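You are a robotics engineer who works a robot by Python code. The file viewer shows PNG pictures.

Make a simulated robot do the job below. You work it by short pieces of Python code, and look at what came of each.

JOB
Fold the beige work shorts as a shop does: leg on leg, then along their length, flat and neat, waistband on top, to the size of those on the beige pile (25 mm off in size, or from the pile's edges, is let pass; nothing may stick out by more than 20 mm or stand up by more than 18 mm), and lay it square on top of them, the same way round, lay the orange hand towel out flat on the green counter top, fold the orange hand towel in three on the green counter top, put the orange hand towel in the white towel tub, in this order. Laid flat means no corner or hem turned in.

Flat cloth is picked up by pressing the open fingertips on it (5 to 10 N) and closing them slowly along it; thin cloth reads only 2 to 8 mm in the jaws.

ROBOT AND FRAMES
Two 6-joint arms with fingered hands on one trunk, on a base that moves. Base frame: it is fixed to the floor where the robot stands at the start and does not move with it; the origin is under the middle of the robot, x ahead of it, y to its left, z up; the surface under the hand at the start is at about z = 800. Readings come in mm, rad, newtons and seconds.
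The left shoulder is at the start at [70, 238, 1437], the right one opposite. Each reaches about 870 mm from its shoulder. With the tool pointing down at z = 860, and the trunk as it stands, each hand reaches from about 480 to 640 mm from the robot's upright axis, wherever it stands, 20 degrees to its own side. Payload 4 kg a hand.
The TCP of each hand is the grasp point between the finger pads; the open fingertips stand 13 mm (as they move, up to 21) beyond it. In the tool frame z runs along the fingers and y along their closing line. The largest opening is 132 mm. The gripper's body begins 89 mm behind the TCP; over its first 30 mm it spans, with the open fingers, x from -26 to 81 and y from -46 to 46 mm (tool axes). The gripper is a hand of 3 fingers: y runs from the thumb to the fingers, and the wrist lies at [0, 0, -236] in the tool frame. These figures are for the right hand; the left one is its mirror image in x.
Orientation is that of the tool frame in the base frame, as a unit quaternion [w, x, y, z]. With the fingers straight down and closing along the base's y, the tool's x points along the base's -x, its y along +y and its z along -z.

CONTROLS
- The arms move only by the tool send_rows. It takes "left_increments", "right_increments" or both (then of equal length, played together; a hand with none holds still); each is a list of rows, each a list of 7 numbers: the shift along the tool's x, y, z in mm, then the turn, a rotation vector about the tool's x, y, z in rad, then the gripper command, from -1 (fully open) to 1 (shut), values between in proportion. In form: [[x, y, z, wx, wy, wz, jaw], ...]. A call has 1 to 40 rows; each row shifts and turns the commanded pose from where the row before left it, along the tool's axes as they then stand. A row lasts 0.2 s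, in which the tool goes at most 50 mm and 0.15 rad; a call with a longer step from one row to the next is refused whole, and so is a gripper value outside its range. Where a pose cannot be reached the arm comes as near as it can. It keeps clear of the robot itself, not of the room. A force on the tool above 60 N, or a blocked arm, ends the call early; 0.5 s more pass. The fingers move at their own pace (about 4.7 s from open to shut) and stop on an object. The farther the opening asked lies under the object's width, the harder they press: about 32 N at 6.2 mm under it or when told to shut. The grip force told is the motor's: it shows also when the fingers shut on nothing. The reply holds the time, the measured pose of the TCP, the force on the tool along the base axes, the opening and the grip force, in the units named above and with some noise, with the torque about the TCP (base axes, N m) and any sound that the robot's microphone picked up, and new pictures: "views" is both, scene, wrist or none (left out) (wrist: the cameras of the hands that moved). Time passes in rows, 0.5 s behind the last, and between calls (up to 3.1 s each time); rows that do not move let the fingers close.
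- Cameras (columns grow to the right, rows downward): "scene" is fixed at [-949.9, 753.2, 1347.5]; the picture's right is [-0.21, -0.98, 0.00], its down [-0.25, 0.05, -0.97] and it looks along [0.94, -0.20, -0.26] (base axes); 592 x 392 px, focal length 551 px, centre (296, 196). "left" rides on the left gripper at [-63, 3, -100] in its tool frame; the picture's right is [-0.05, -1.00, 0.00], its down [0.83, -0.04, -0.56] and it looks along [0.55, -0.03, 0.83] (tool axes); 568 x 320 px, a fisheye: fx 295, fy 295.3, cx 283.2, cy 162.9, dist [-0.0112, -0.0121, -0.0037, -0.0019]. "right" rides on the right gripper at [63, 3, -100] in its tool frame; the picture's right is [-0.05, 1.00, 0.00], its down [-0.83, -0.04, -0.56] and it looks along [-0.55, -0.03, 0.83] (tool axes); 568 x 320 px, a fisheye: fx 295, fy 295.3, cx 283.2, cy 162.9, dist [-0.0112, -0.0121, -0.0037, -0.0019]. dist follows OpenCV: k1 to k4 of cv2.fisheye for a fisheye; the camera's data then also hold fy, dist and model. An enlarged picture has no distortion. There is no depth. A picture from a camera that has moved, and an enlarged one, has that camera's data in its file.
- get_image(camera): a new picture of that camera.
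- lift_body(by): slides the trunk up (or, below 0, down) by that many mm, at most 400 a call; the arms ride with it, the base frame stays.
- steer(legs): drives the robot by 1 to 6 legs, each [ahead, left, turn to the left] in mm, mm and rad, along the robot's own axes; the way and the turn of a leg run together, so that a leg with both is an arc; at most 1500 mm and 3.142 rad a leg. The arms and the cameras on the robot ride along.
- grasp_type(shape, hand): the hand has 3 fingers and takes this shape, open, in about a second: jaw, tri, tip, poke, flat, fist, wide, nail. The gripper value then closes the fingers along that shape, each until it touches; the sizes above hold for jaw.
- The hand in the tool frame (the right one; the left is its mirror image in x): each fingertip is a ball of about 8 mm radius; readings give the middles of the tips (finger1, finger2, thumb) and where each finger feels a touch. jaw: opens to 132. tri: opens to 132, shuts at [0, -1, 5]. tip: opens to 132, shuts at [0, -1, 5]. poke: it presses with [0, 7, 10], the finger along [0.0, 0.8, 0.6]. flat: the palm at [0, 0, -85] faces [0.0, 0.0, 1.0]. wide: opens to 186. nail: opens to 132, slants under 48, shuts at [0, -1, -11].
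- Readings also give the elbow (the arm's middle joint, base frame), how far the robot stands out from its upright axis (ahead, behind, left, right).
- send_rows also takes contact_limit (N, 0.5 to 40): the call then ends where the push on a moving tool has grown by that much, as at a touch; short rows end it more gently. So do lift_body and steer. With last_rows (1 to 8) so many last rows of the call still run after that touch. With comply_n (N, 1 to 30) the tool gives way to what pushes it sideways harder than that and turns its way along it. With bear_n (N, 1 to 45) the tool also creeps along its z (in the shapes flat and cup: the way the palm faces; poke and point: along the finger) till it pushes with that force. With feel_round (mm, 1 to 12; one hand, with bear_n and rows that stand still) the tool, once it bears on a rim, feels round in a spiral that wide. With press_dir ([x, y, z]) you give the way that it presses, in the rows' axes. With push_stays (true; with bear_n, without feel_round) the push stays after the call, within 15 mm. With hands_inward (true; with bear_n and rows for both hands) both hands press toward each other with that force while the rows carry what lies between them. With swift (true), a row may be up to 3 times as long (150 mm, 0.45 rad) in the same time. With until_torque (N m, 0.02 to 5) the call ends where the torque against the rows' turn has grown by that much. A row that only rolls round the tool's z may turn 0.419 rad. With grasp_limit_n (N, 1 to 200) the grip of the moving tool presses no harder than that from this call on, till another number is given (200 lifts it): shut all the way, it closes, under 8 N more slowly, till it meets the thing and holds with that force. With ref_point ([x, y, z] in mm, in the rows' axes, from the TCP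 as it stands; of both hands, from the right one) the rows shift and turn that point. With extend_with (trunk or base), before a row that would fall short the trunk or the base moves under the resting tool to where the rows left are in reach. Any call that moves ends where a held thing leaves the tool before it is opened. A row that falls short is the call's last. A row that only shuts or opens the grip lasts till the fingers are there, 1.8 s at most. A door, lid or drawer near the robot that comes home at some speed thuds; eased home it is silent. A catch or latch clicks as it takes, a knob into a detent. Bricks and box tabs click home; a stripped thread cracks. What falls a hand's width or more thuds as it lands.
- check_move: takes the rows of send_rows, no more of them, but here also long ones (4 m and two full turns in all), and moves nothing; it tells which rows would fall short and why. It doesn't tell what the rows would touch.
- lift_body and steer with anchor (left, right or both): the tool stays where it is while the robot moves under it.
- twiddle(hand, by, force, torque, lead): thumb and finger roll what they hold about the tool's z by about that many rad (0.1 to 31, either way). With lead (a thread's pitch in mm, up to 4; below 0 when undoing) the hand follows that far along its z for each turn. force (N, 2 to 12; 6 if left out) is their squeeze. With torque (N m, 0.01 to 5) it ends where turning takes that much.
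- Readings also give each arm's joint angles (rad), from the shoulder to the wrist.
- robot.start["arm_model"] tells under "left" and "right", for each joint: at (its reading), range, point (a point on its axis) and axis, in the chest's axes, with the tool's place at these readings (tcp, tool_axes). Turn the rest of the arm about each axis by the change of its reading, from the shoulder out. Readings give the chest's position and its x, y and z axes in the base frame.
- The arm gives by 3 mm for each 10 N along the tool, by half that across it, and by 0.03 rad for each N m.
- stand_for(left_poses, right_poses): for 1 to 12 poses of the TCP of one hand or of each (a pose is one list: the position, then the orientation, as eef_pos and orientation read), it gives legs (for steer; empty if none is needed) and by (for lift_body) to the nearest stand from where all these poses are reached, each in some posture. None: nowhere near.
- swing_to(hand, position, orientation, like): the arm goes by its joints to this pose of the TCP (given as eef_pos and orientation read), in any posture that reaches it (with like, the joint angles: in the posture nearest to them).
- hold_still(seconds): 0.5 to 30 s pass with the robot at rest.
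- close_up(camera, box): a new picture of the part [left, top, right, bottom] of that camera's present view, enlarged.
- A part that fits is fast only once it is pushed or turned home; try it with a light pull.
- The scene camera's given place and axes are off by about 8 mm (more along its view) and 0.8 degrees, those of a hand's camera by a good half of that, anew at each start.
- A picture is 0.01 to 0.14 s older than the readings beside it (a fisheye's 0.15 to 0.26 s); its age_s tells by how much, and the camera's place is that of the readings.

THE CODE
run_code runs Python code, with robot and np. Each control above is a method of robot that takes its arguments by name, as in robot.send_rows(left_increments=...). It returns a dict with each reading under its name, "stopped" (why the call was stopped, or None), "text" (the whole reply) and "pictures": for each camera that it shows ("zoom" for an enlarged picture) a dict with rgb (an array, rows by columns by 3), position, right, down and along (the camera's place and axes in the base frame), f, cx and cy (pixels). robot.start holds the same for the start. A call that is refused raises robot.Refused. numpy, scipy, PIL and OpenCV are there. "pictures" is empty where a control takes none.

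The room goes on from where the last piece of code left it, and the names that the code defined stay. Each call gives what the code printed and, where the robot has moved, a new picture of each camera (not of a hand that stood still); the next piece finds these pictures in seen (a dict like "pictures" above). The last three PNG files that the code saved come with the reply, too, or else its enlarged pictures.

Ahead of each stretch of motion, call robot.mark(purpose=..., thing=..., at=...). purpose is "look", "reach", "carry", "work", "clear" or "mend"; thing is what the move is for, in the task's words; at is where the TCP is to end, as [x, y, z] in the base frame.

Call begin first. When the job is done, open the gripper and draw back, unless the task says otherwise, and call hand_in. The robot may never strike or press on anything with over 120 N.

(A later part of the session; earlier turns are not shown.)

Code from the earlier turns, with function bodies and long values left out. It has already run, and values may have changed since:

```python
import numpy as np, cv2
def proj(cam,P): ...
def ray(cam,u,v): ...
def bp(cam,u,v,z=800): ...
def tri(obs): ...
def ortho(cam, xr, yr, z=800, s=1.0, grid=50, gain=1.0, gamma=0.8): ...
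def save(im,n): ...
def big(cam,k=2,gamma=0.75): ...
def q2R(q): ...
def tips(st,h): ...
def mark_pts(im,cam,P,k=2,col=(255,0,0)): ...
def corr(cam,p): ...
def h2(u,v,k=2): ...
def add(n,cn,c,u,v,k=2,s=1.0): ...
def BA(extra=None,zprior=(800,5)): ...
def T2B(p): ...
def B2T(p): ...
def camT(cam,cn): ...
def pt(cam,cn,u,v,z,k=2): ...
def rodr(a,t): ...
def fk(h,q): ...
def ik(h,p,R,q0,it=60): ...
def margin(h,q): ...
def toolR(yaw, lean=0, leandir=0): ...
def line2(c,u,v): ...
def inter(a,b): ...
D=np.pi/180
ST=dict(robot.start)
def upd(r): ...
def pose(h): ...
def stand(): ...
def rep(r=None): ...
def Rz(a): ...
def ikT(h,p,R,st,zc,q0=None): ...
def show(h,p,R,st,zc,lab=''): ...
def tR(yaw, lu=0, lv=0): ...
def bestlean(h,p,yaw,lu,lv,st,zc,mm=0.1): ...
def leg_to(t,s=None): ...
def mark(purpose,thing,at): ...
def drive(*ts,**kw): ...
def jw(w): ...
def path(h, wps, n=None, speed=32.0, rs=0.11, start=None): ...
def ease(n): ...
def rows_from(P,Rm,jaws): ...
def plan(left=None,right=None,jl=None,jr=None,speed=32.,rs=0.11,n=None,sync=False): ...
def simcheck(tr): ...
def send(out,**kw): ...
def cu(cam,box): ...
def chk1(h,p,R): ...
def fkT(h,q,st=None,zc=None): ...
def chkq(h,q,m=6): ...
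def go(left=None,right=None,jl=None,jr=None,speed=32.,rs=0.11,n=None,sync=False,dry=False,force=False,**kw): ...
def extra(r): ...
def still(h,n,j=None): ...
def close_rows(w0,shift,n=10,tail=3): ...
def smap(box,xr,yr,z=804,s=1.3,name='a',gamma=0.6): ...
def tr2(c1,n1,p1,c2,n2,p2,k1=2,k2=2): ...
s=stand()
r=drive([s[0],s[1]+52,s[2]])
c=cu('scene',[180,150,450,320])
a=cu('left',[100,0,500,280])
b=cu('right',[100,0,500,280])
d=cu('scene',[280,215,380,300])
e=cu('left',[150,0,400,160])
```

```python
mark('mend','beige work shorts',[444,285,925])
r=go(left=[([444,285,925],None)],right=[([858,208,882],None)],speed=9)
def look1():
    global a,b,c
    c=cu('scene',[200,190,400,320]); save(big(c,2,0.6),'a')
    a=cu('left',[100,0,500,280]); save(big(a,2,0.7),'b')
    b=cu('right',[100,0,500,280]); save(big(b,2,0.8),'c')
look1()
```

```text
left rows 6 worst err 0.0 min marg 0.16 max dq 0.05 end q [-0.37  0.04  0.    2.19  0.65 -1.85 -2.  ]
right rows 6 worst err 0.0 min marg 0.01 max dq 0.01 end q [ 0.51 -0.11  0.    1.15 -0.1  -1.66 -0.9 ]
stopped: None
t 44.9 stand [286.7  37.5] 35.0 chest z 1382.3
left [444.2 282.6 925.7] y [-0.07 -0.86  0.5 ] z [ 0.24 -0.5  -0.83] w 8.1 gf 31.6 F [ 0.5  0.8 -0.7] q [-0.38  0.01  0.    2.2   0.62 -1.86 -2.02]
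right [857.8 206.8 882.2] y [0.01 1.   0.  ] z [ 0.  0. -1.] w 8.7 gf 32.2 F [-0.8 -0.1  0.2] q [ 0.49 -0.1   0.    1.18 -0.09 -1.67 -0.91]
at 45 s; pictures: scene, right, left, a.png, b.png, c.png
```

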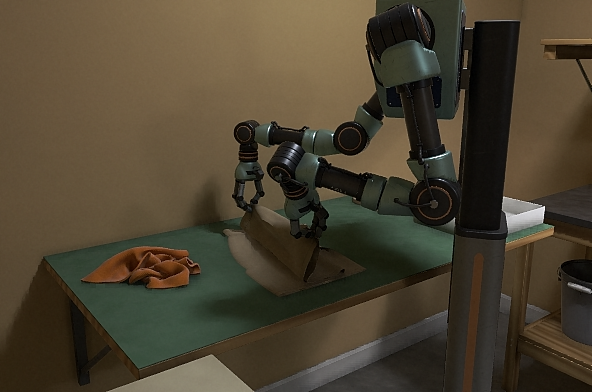

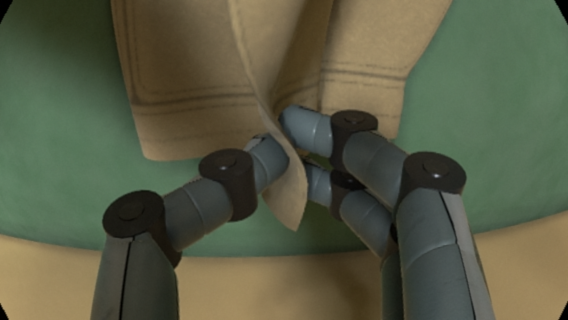

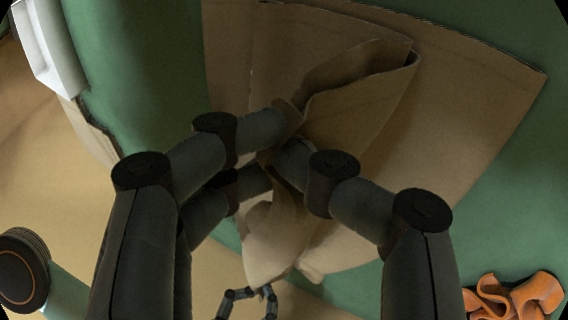

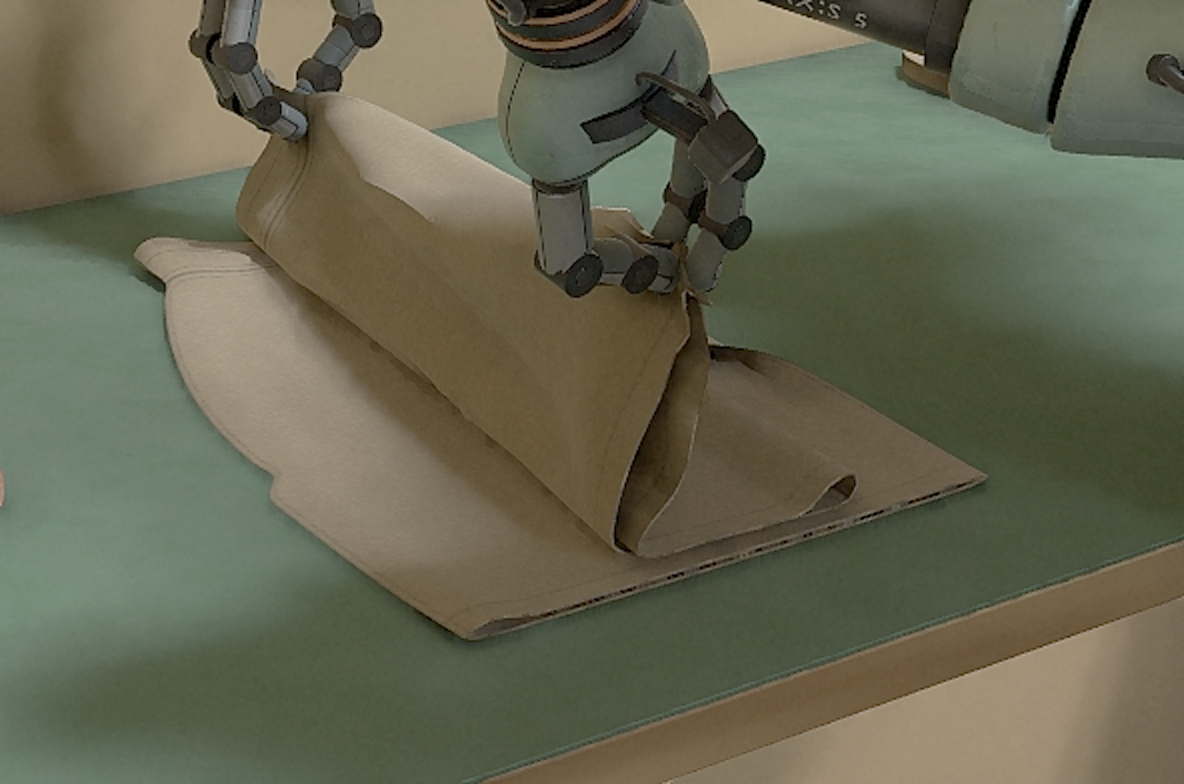

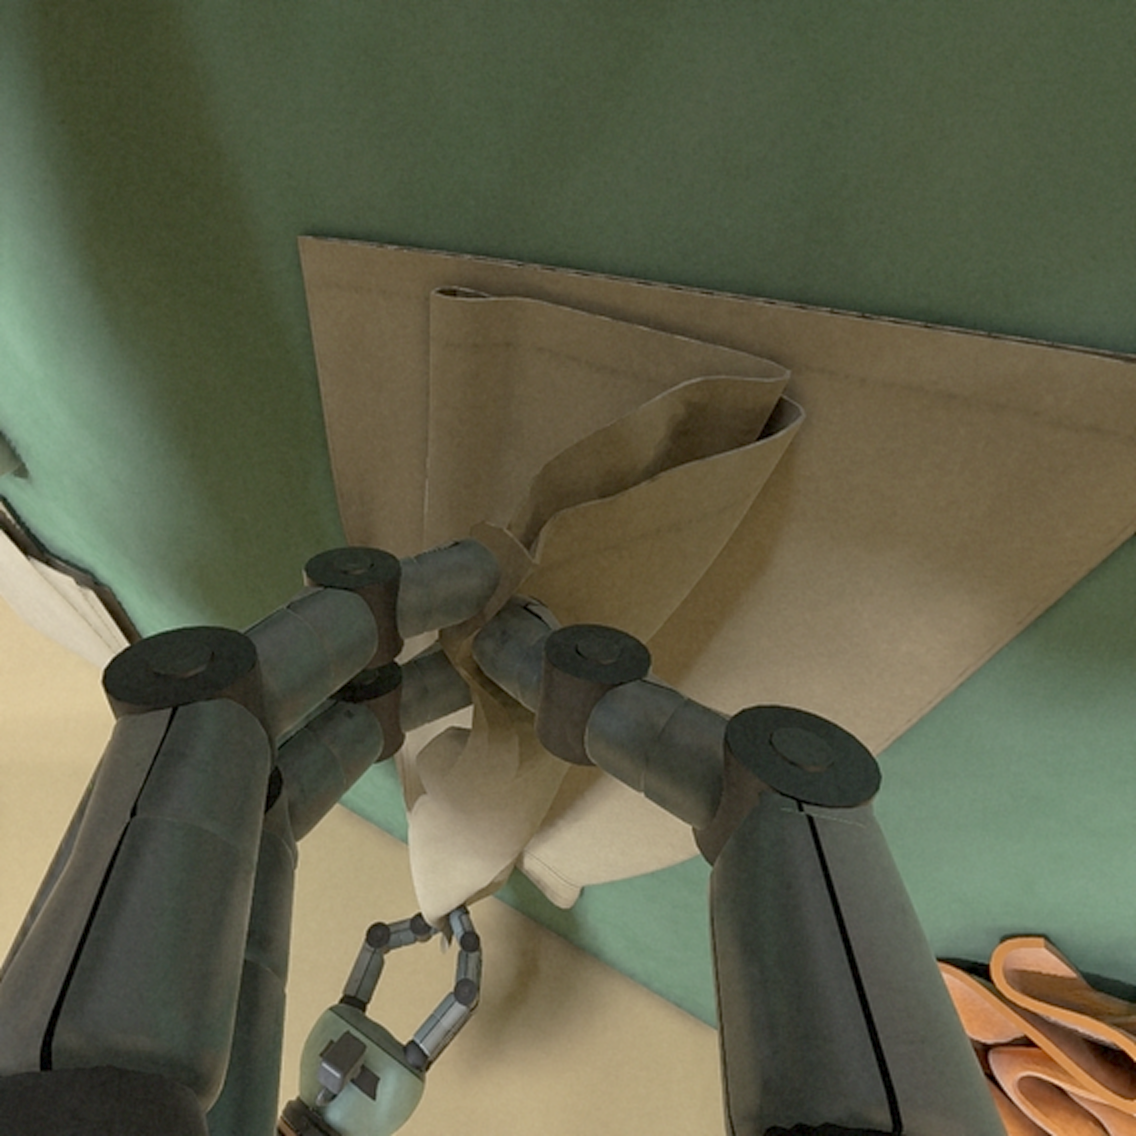

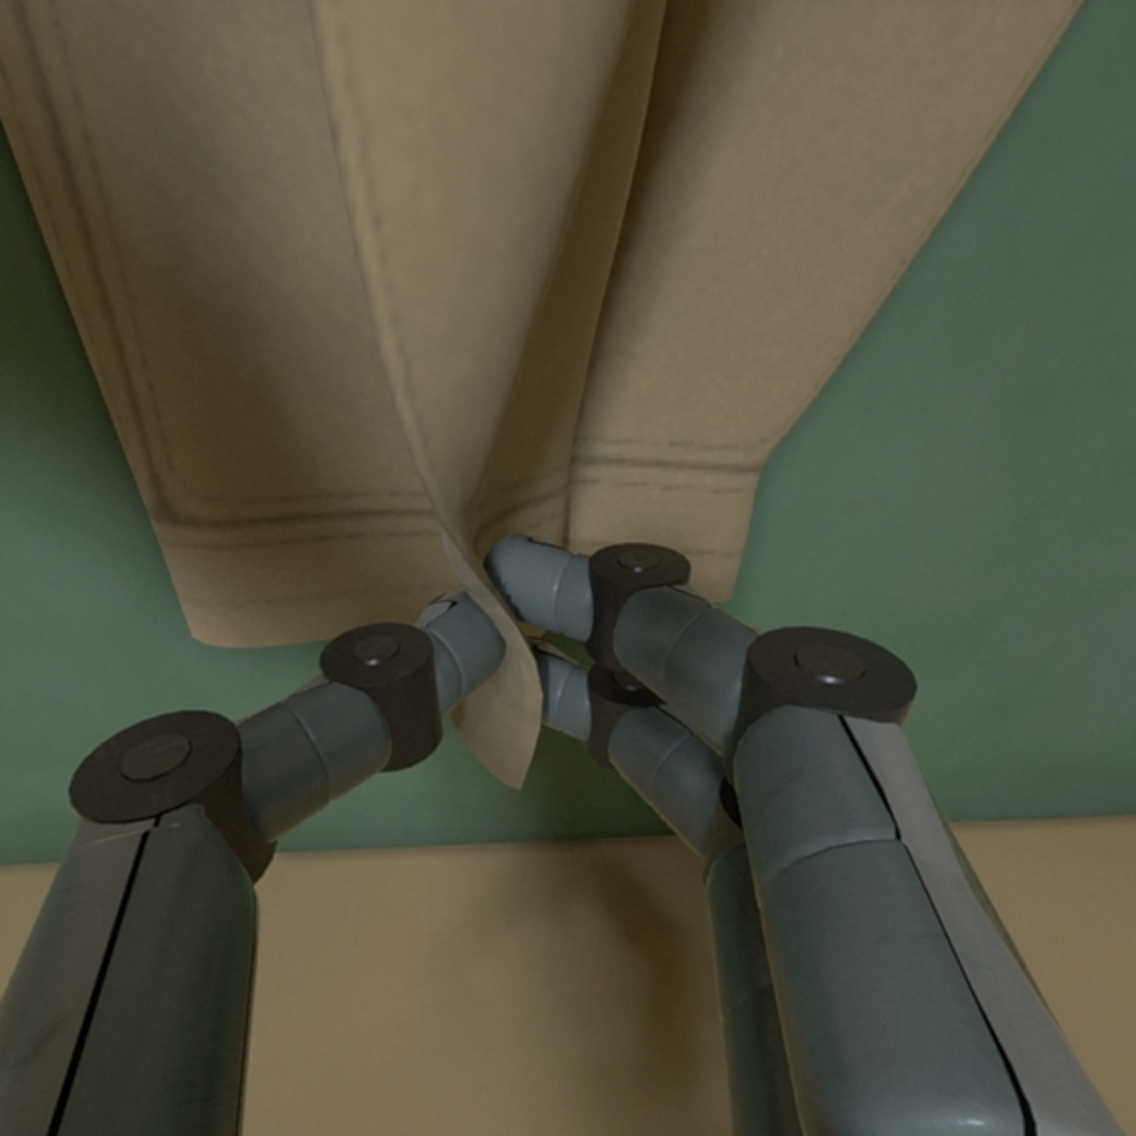

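```python
def dirR(h,zdir,yhint):
    z=np.array(zdir,float); z/=np.linalg.norm(z); y=np.array(yhint,float); y-=z*(y@z); y/=np.linalg.norm(y); return np.stack([np.cross(y,z),y,z],1)
def feas(h,p,yaw,st,zc,lus,lvs,q0):
    out=[]
    for lu in lus:
        for lv in lvs:
            q,e=ikT(h,p,tR(yaw,lu,lv),st,zc,q0)
            if e<0.5: out.append((round(margin(h,q),2),lu,lv,q.round(2)))
    out.sort(key=lambda t:-t[0]); return out[:2]
q0=np.array(ST['left_joint angles'])
for vs in (37,-30,-90):
  for zc in (1382,1430,1480):
    st=[286.7,vs,35*D]
    print(vs,zc,feas('left',[448,125,1075],-90,st,zc,range(0,60,10),range(-85,-20,10),q0))
for zc in (1382,1400,1420,1440): print(zc,feas('right',[860,256,822],90,[286.7,37,35*D],zc,range(0,30,5),range(0,25,5),np.array(ST['right_joint angles'])))
```

```text
37 1382 [(np.float64(0.02), 50, -85, array([-0.67, -0.13,  0.  ,  2.1 ,  1.6 , -1.73, -2.23])), (np.float64(0.01), 40, -85, array([-0.61, -0.14,  0.  ,  2.13,  1.52, -1.82, -2.05]))]
37 1430 [(np.float64(0.05), 50, -85, array([-0.62, -0.1 ,  0.  ,  1.92,  1.6 , -1.72, -2.36])), (np.float64(0.04), 40, -85, array([-0.58, -0.11,  0.  ,  1.96,  1.51, -1.79, -2.19]))]
37 1480 [(np.float64(0.07), 50, -85, array([-0.56, -0.08,  0.  ,  1.71,  1.6 , -1.71, -2.5 ])), (np.float64(0.07), 50, -75, array([-0.64, -0.08,  0.  ,  1.87,  1.49, -1.62, -2.5 ]))]
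-30 1382 [(np.float64(0.34), 50, -75, array([-0.61,  0.21,  0.  ,  2.17,  1.74, -1.48, -2.17])), (np.float64(0.31), 40, -75, array([-0.53,  0.2 ,  0.  ,  2.2 ,  1.66, -1.58, -1.97]))]
-30 1430 [(np.float64(0.33), 50, -65, array([-0.65,  0.18,  0.  ,  2.15,  1.59, -1.42, -2.29])), (np.float64(0.32), 40, -65, array([-0.58,  0.17,  0.  ,  2.19,  1.47, -1.54, -2.08]))]
-30 1480 [(np.float64(0.29), 50, -65, array([-0.61,  0.14,  0.  ,  1.97,  1.57, -1.44, -2.43])), (np.float64(0.28), 40, -65, array([-0.56,  0.13,  0.  ,  2.02,  1.44, -1.55, -2.23]))]
-90 1382 [(np.float64(0.47), 50, -85, array([-0.45,  0.35,  0.  ,  1.94,  2.04, -1.54, -2.2 ])), (np.float64(0.43), 50, -75, array([-0.51,  0.45,  0.  ,  2.08,  1.97, -1.38, -2.2 ]))]
-90 1430 [(np.float64(0.5), 50, -75, array([-0.48,  0.35,  0.  ,  1.92,  1.9 , -1.48, -2.31])), (np.float64(0.45), 40, -75, array([-0.42,  0.35,  0.  ,  1.95,  1.81, -1.56, -2.12]))]
-90 1480 [(np.float64(0.48), 40, -65, array([-0.46,  0.33,  0.  ,  1.93,  1.63, -1.49, -2.22])), (np.float64(0.48), 50, -65, array([-0.52,  0.33,  0.  ,  1.89,  1.76, -1.4 , -2.42]))]
1382 [(np.float64(0.11), 0, 20, array([ 0.47, -0.04,  0.  ,  0.98,  0.25, -1.25, -1.  ])), (np.float64(0.08), 0, 15, array([ 0.52, -0.07,  0.  ,  0.92,  0.15, -1.29, -0.96]))]
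1400 [(np.float64(0.11), 0, 20, array([ 0.49, -0.04,  0.  ,  0.89,  0.26, -1.18, -1.02])), (np.float64(0.08), 0, 15, array([ 0.54, -0.07,  0.  ,  0.83,  0.16, -1.22, -0.97]))]
1420 [(np.float64(0.11), 0, 20, array([ 0.52, -0.04,  0.  ,  0.77,  0.27, -1.1 , -1.04])), (np.float64(0.09), 5, 20, array([ 0.45, -0.06,  0.  ,  0.88,  0.19, -1.06, -1.01]))]
1440 [(np.float64(0.11), 0, 20, array([ 0.58, -0.04,  0.  ,  0.61,  0.29, -1.  , -1.08])), (np.float64(0.09), 0, 15, array([ 0.64, -0.06,  0.  ,  0.51,  0.18, -1.01, -1.01]))]
at 45 s; pictures: none, as the robot has not moved
```

```python
mark('mend','beige work shorts',[448,112,1072])
s=stand(); r=drive([s[0],-25,s[2]],contact_limit=15); extra(r)
L=[([448,185,990],tR(-90,26,-50)),([450,112,1072],tR(-90,38,-70))]; R_=[([858,115,935],tR(90)),([857,68,972],tR(90,10,0))]
r=go(left=L,right=R_,speed=16,rs=0.09,sync=True)
look1()
```

```text
stopped: None
t 47.7 stand [284.  -24.2] 35.5 chest z 1382.3
left [443.5 221.7 925.7] y [-0.07 -0.86  0.5 ] z [ 0.24 -0.5  -0.83] w 8.1 gf 32.1 F [ 0.3  0.4 -0.5] q [-0.38  0.01  0.    2.2   0.62 -1.86 -2.02]
right [857.6 144.7 882.5] y [0.01 1.   0.  ] z [ 0.  0. -1.] w 8.7 gf 31.9 F [-0.6 -0.2  0.1] q [ 0.49 -0.1   0.    1.18 -0.09 -1.67 -0.91]
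left rows 15 worst err 0.0 min marg 0.14 max dq 0.12 end q [-0.55  0.06  0.    2.28  1.46 -1.68 -1.93]
right rows 15 worst err 0.0 min marg 0.06 max dq 0.05 end q [ 0.31 -0.02  0.    1.74 -0.13 -1.9  -1.  ]
stopped: None
t 51.4 stand [283.9 -24.3] 35.5 chest z 1382.3
left [ 451.3  112.3 1072.3] y [-0.34 -0.37  0.86] z [ 0.47 -0.86 -0.18] w 7.5 gf 31.8 F [ 0.6  0.6 -1.1] q [-0.56  0.07  0.    2.29  1.46 -1.66 -1.93]
right [856.7  68.2 971.6] y [-0.  1. -0.] z [ 0.17 -0.   -0.99] w 8.7 gf 32.0 F [-1.4  0.1 -0.4] q [ 0.3  -0.03  0.    1.75 -0.13 -1.91 -1.  ]
at 53 s; pictures: scene, right, left, a.png, b.png, c.png
```

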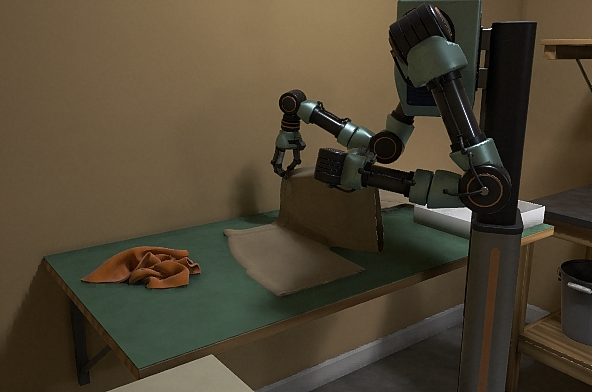

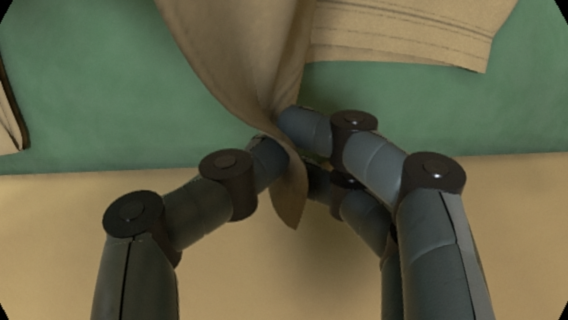

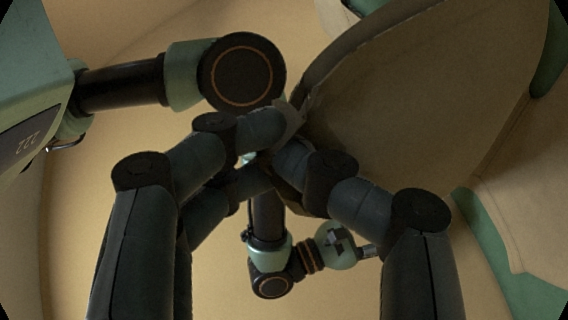

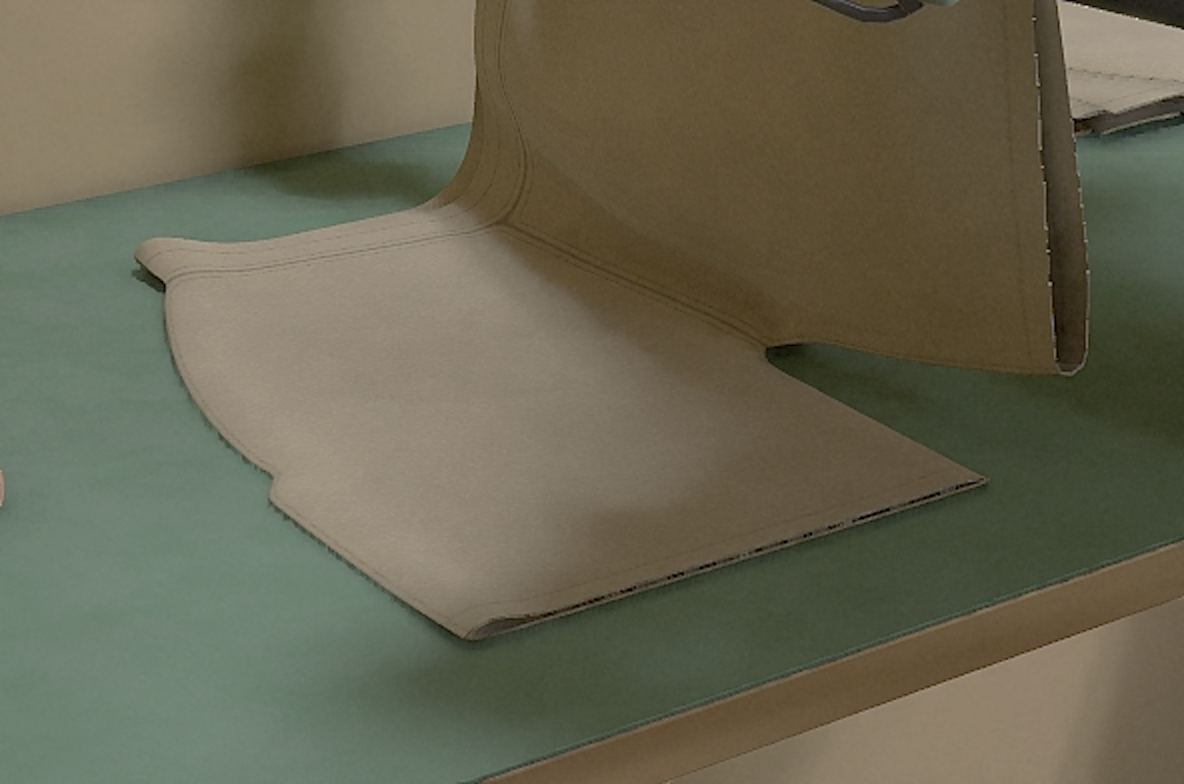

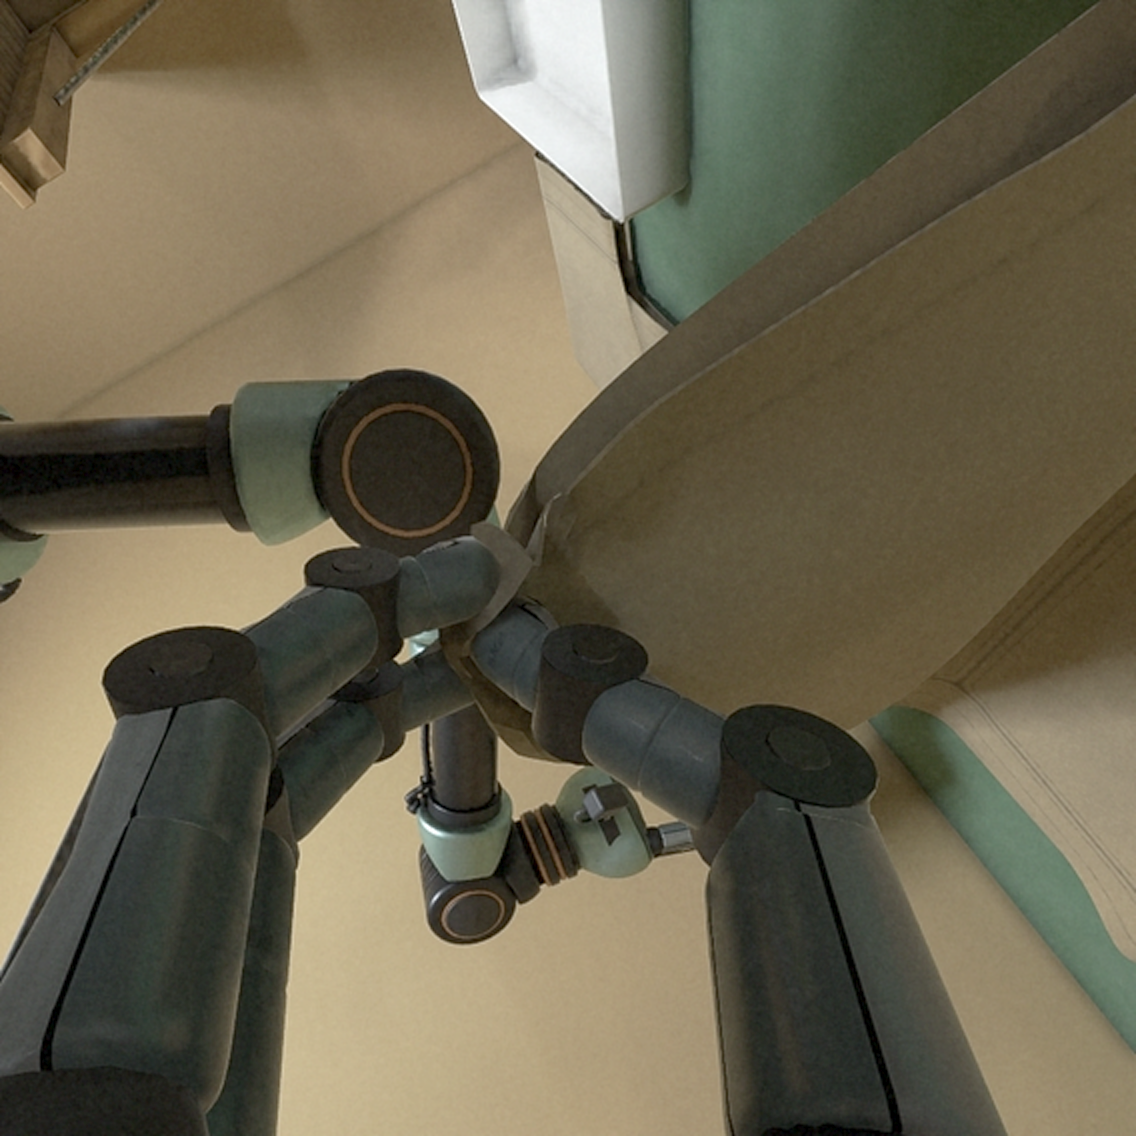

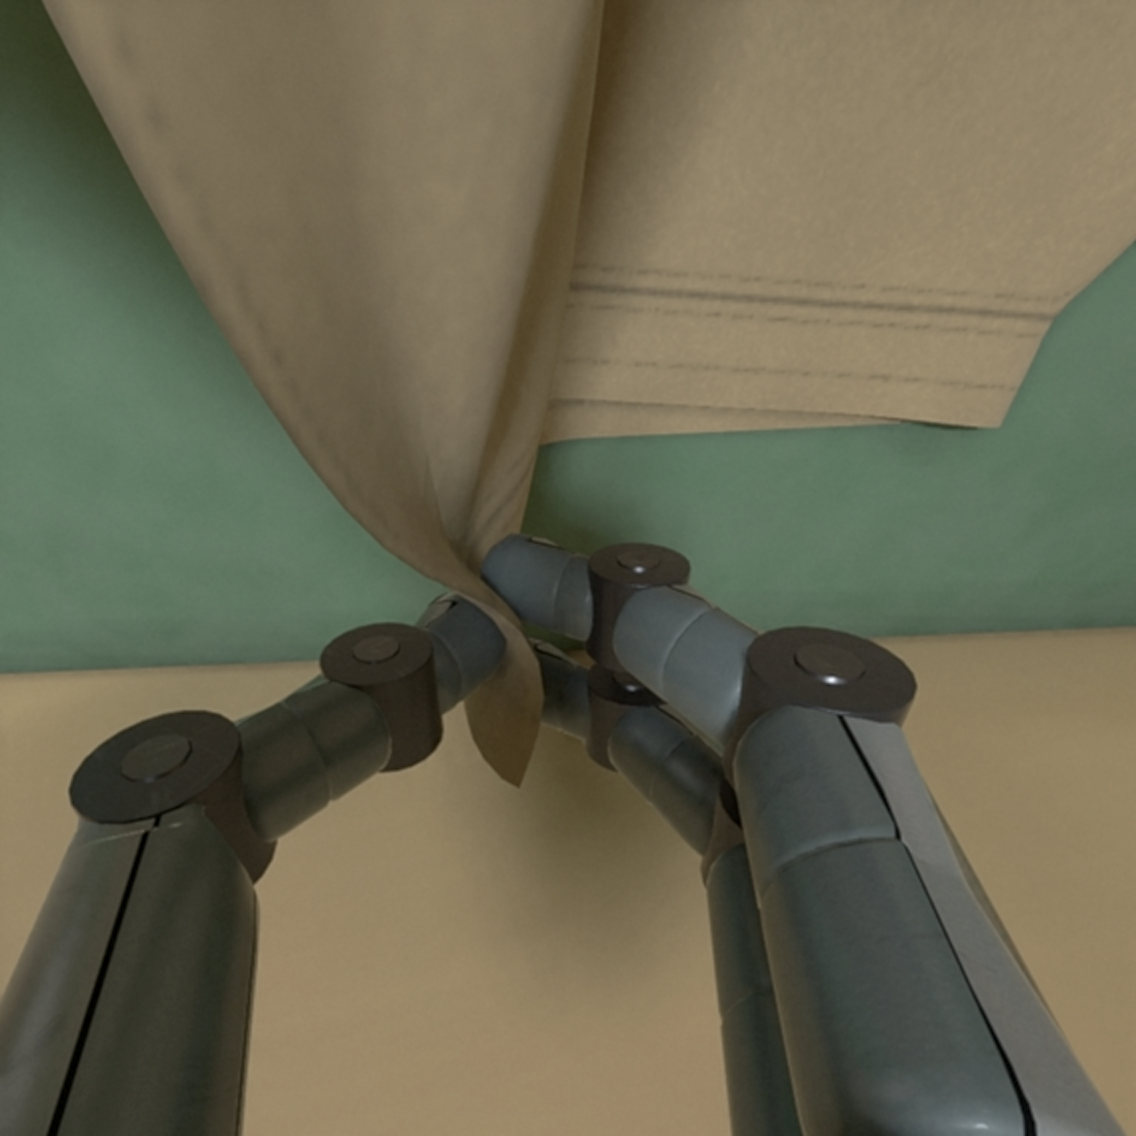

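```python
mark('work','beige work shorts',[443,255,945])
L=[([448,185,1018],tR(-90,30,-58)),([443,255,945],tR(-90,18,-45))]; R_=[([859,122,950],tR(90,5,0)),([860,172,908],tR(90,0,2))]
r=go(left=L,right=R_,speed=11,rs=0.07,sync=True)
show('left',[443,255,945],tR(-90,18,-45),[284,72,35.5*D],1382)
look1()
```

```text
left rows 21 worst err 0.0 min marg 0.21 max dq 0.04 end q [-0.26  0.33  0.    2.    1.18 -1.75 -1.9 ]
right rows 21 worst err 0.0 min marg 0.03 max dq 0.04 end q [ 0.56 -0.12  0.    1.14 -0.08 -1.69 -0.9 ]
stopped: None
t 57.9 stand [283.9 -24.3] 35.5 chest z 1382.3
left [442.4 255.3 945. ] y [-0.11 -0.71  0.69] z [ 0.27 -0.69 -0.67] w 7.0 gf 31.8 F [ 0.4  0.6 -0.7] q [-0.28  0.35  0.    2.02  1.19 -1.73 -1.89]
right [860.4 172.7 908.7] y [0.   1.   0.04] z [ 0.01  0.04 -1.  ] w 8.7 gf 32.1 F [-1.  -0.4  0.1] q [ 0.55 -0.13  0.    1.18 -0.09 -1.7  -0.9 ]
 left [443 255 945] err 0.0 marg 0.10 [-0.43 -0.05  0.    2.16  0.82 -1.88 -2.  ]
at 58 s; pictures: scene, right, left, a.png, b.png, c.png
```

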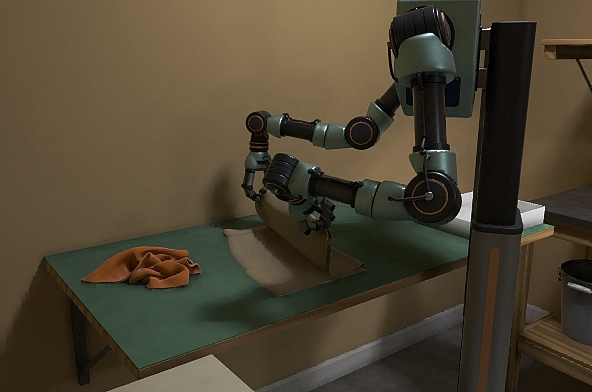

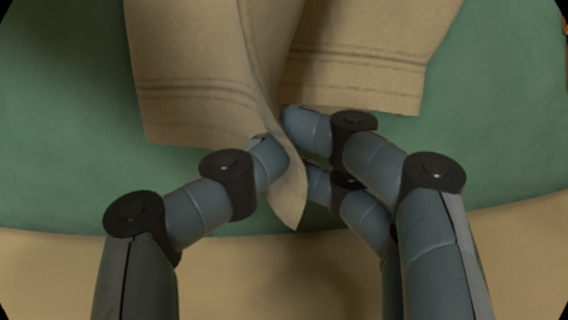

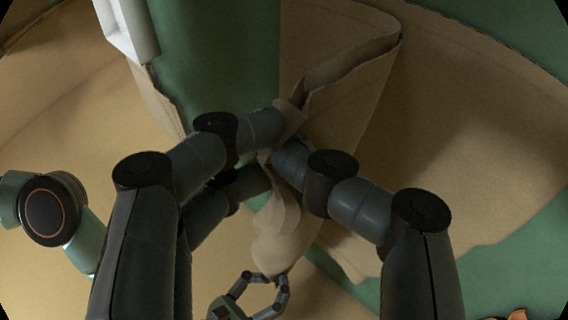

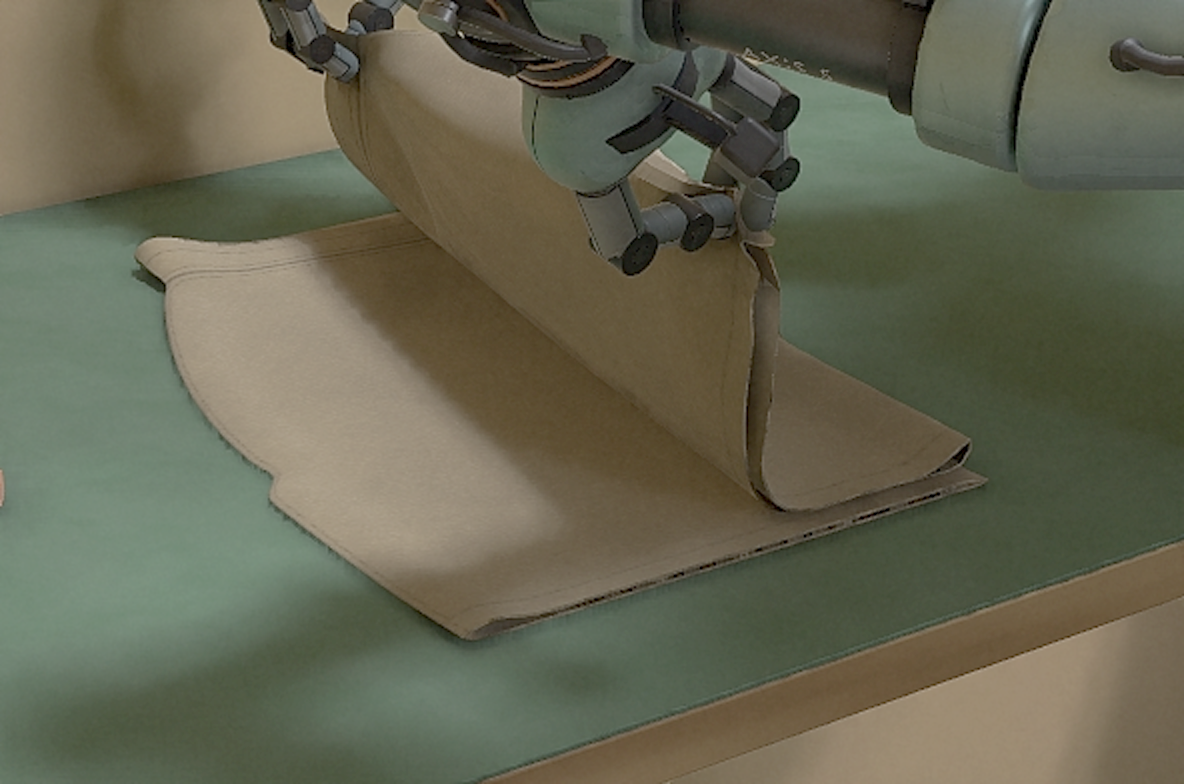

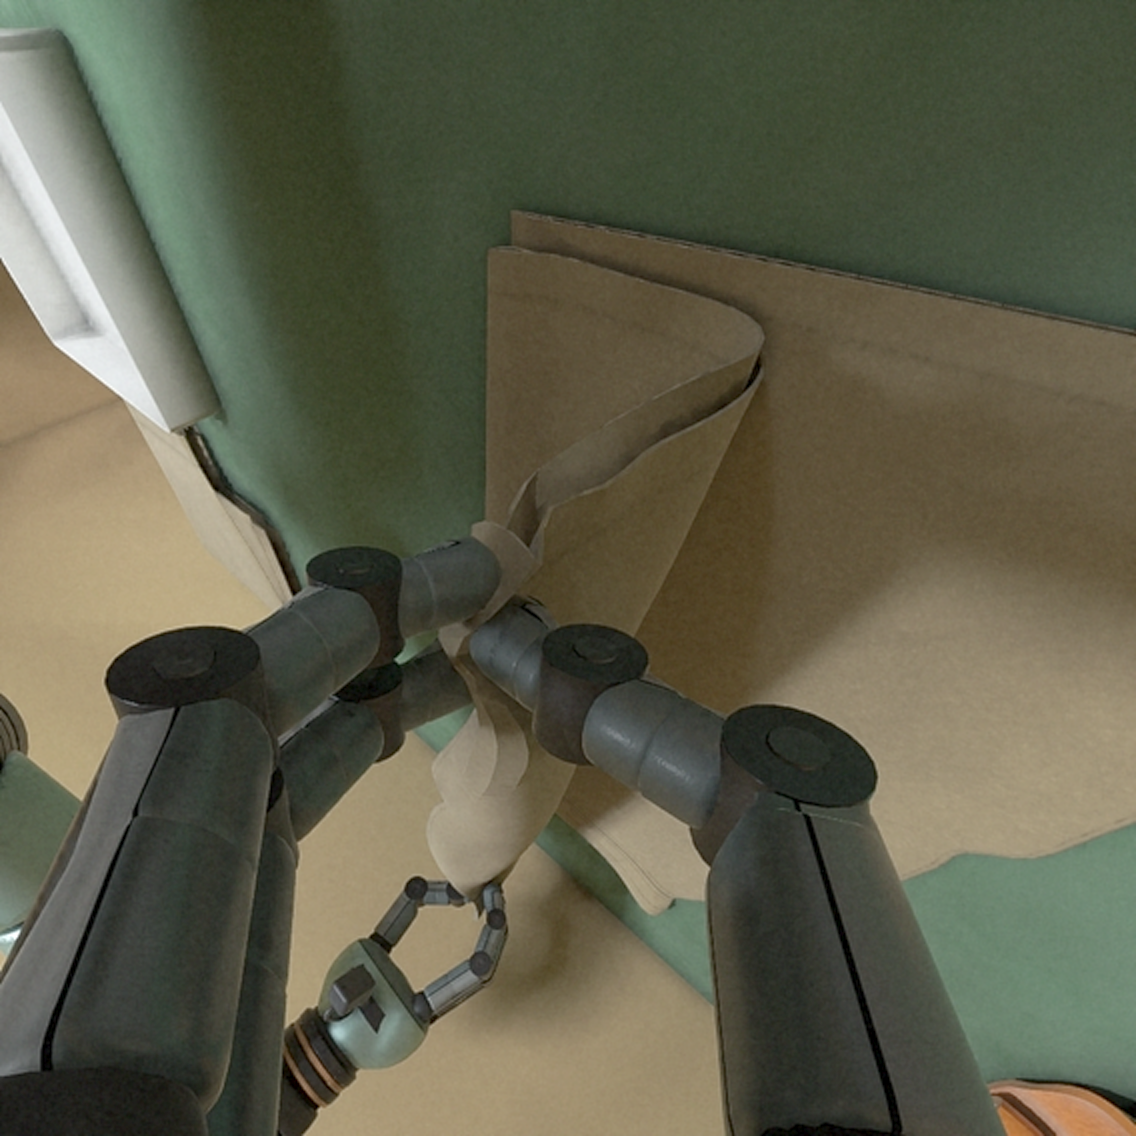

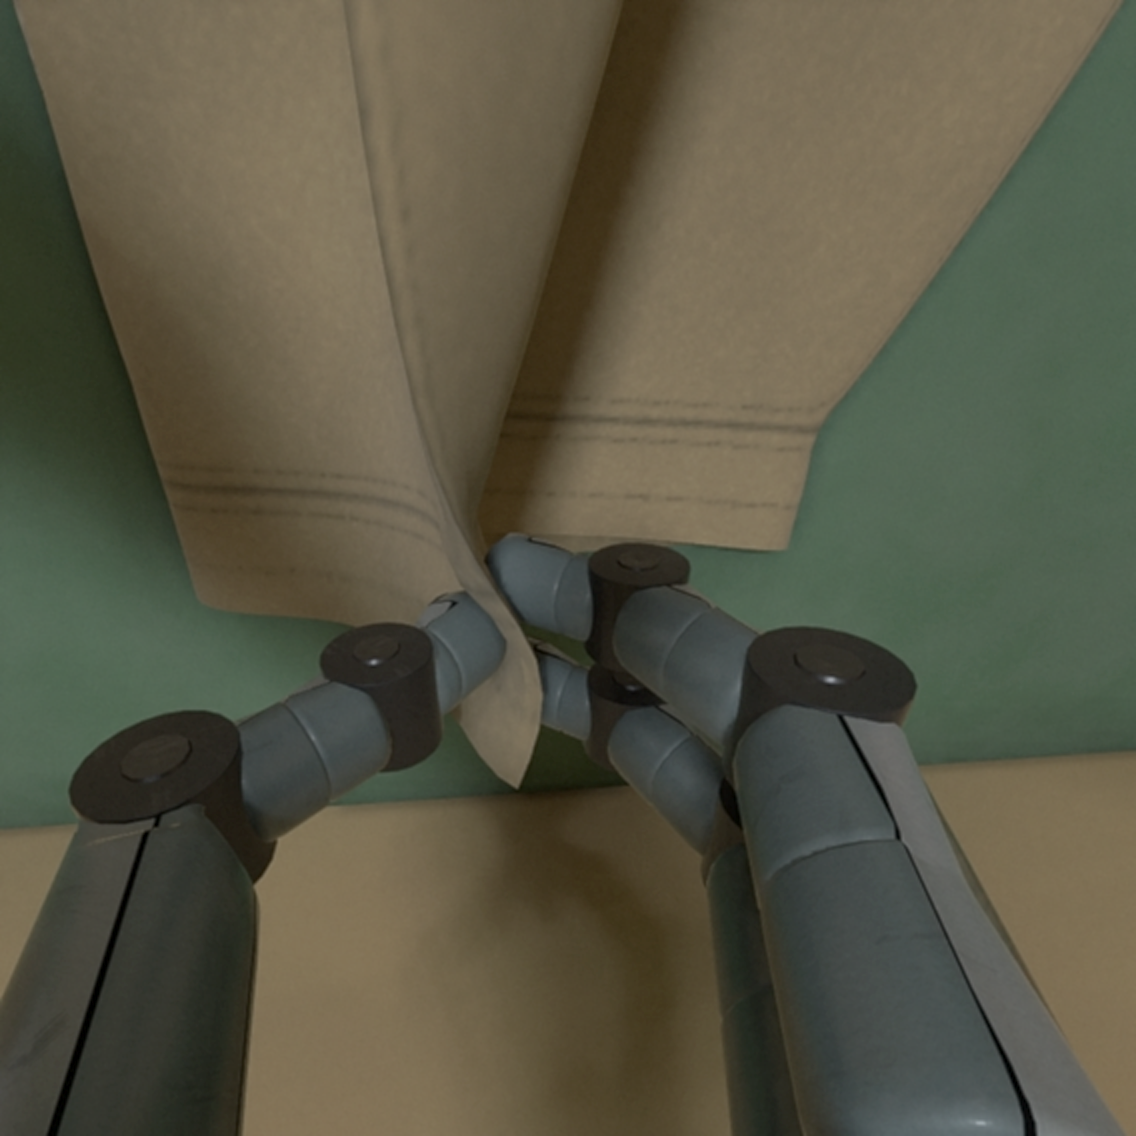

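```python
print('hLi',pt(a,'left',511,210,803),'hRi top',tr2(a,'left',(489,248),c,'scene',(970,441)))
print('waistL',pt(b,'right',787,550,815),pt(b,'right',817,432,810),'fold',pt(b,'right',198,600,812),pt(b,'right',163,483,812),pt(b,'right',20,20,812))
mark('work','beige work shorts',[440,345,850])
s=stand(); r=drive([s[0],72,s[2]],anchor='both'); extra(r)
L=[([440,305,895],tR(-90,12,-38)),([438,345,850],tR(-90,6,-30))]; R_=[([859,208,875],tR(90)),([858,236,843],tR(90))]
r=go(left=L,right=R_,speed=10,rs=0.07,sync=True)
look1()
```

```text
hLi [415.6 118.8 803. ] hRi top (array([423.6, 125.4, 819.9]), 1.7)
waistL [891.3 283.  815. ] [851.4 286.2 810. ] fold [897.3  66.1 812. ] [853.5  69.3 812. ] [746.9  76.  812. ]
stopped: None
t 61.2 stand [284.   71.4] 35.3 chest z 1382.3
left [440.6 253.8 945.3] y [-0.11 -0.71  0.69] z [ 0.28 -0.69 -0.67] w 7.0 gf 32.1 F [ 0.6  0.6 -0.7] q [-0.45 -0.04  0.    2.18  0.82 -1.87 -2.  ]
right [859.2 171.5 909. ] y [0.   1.   0.04] z [ 0.01  0.04 -1.  ] w 8.7 gf 31.8 F [-1.1 -0.2  0.1] q [ 0.35  0.05  0.    1.48  0.08 -1.81 -0.95]
left rows 17 worst err 0.0 min marg 0.11 max dq 0.03 end q [-0.25  0.03  0.    1.88  0.53 -1.82 -2.1 ]
right rows 17 worst err 0.0 min marg 0.07 max dq 0.03 end q [ 0.51 -0.08  0.    1.02 -0.07 -1.54 -0.91]
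stopped: None
t 65.3 stand [284.   71.4] 35.3 chest z 1382.3
left [438.2 345.7 849.9] y [-0.03 -0.87  0.5 ] z [ 0.1  -0.5  -0.86] w 7.2 gf 31.9 F [ 0.7 -0.1 -0.5] q [-0.26  0.03  0.    1.9   0.53 -1.82 -2.1 ]
right [858.  237.3 842.3] y [0. 1. 0.] z [ 0.  0. -1.] w 8.7 gf 32.1 F [-1.1 -0.4  0.5] q [ 0.49 -0.08  0.    1.06 -0.08 -1.55 -0.91]
at 66 s; pictures: scene, right, left, a.png, b.png, c.png
```

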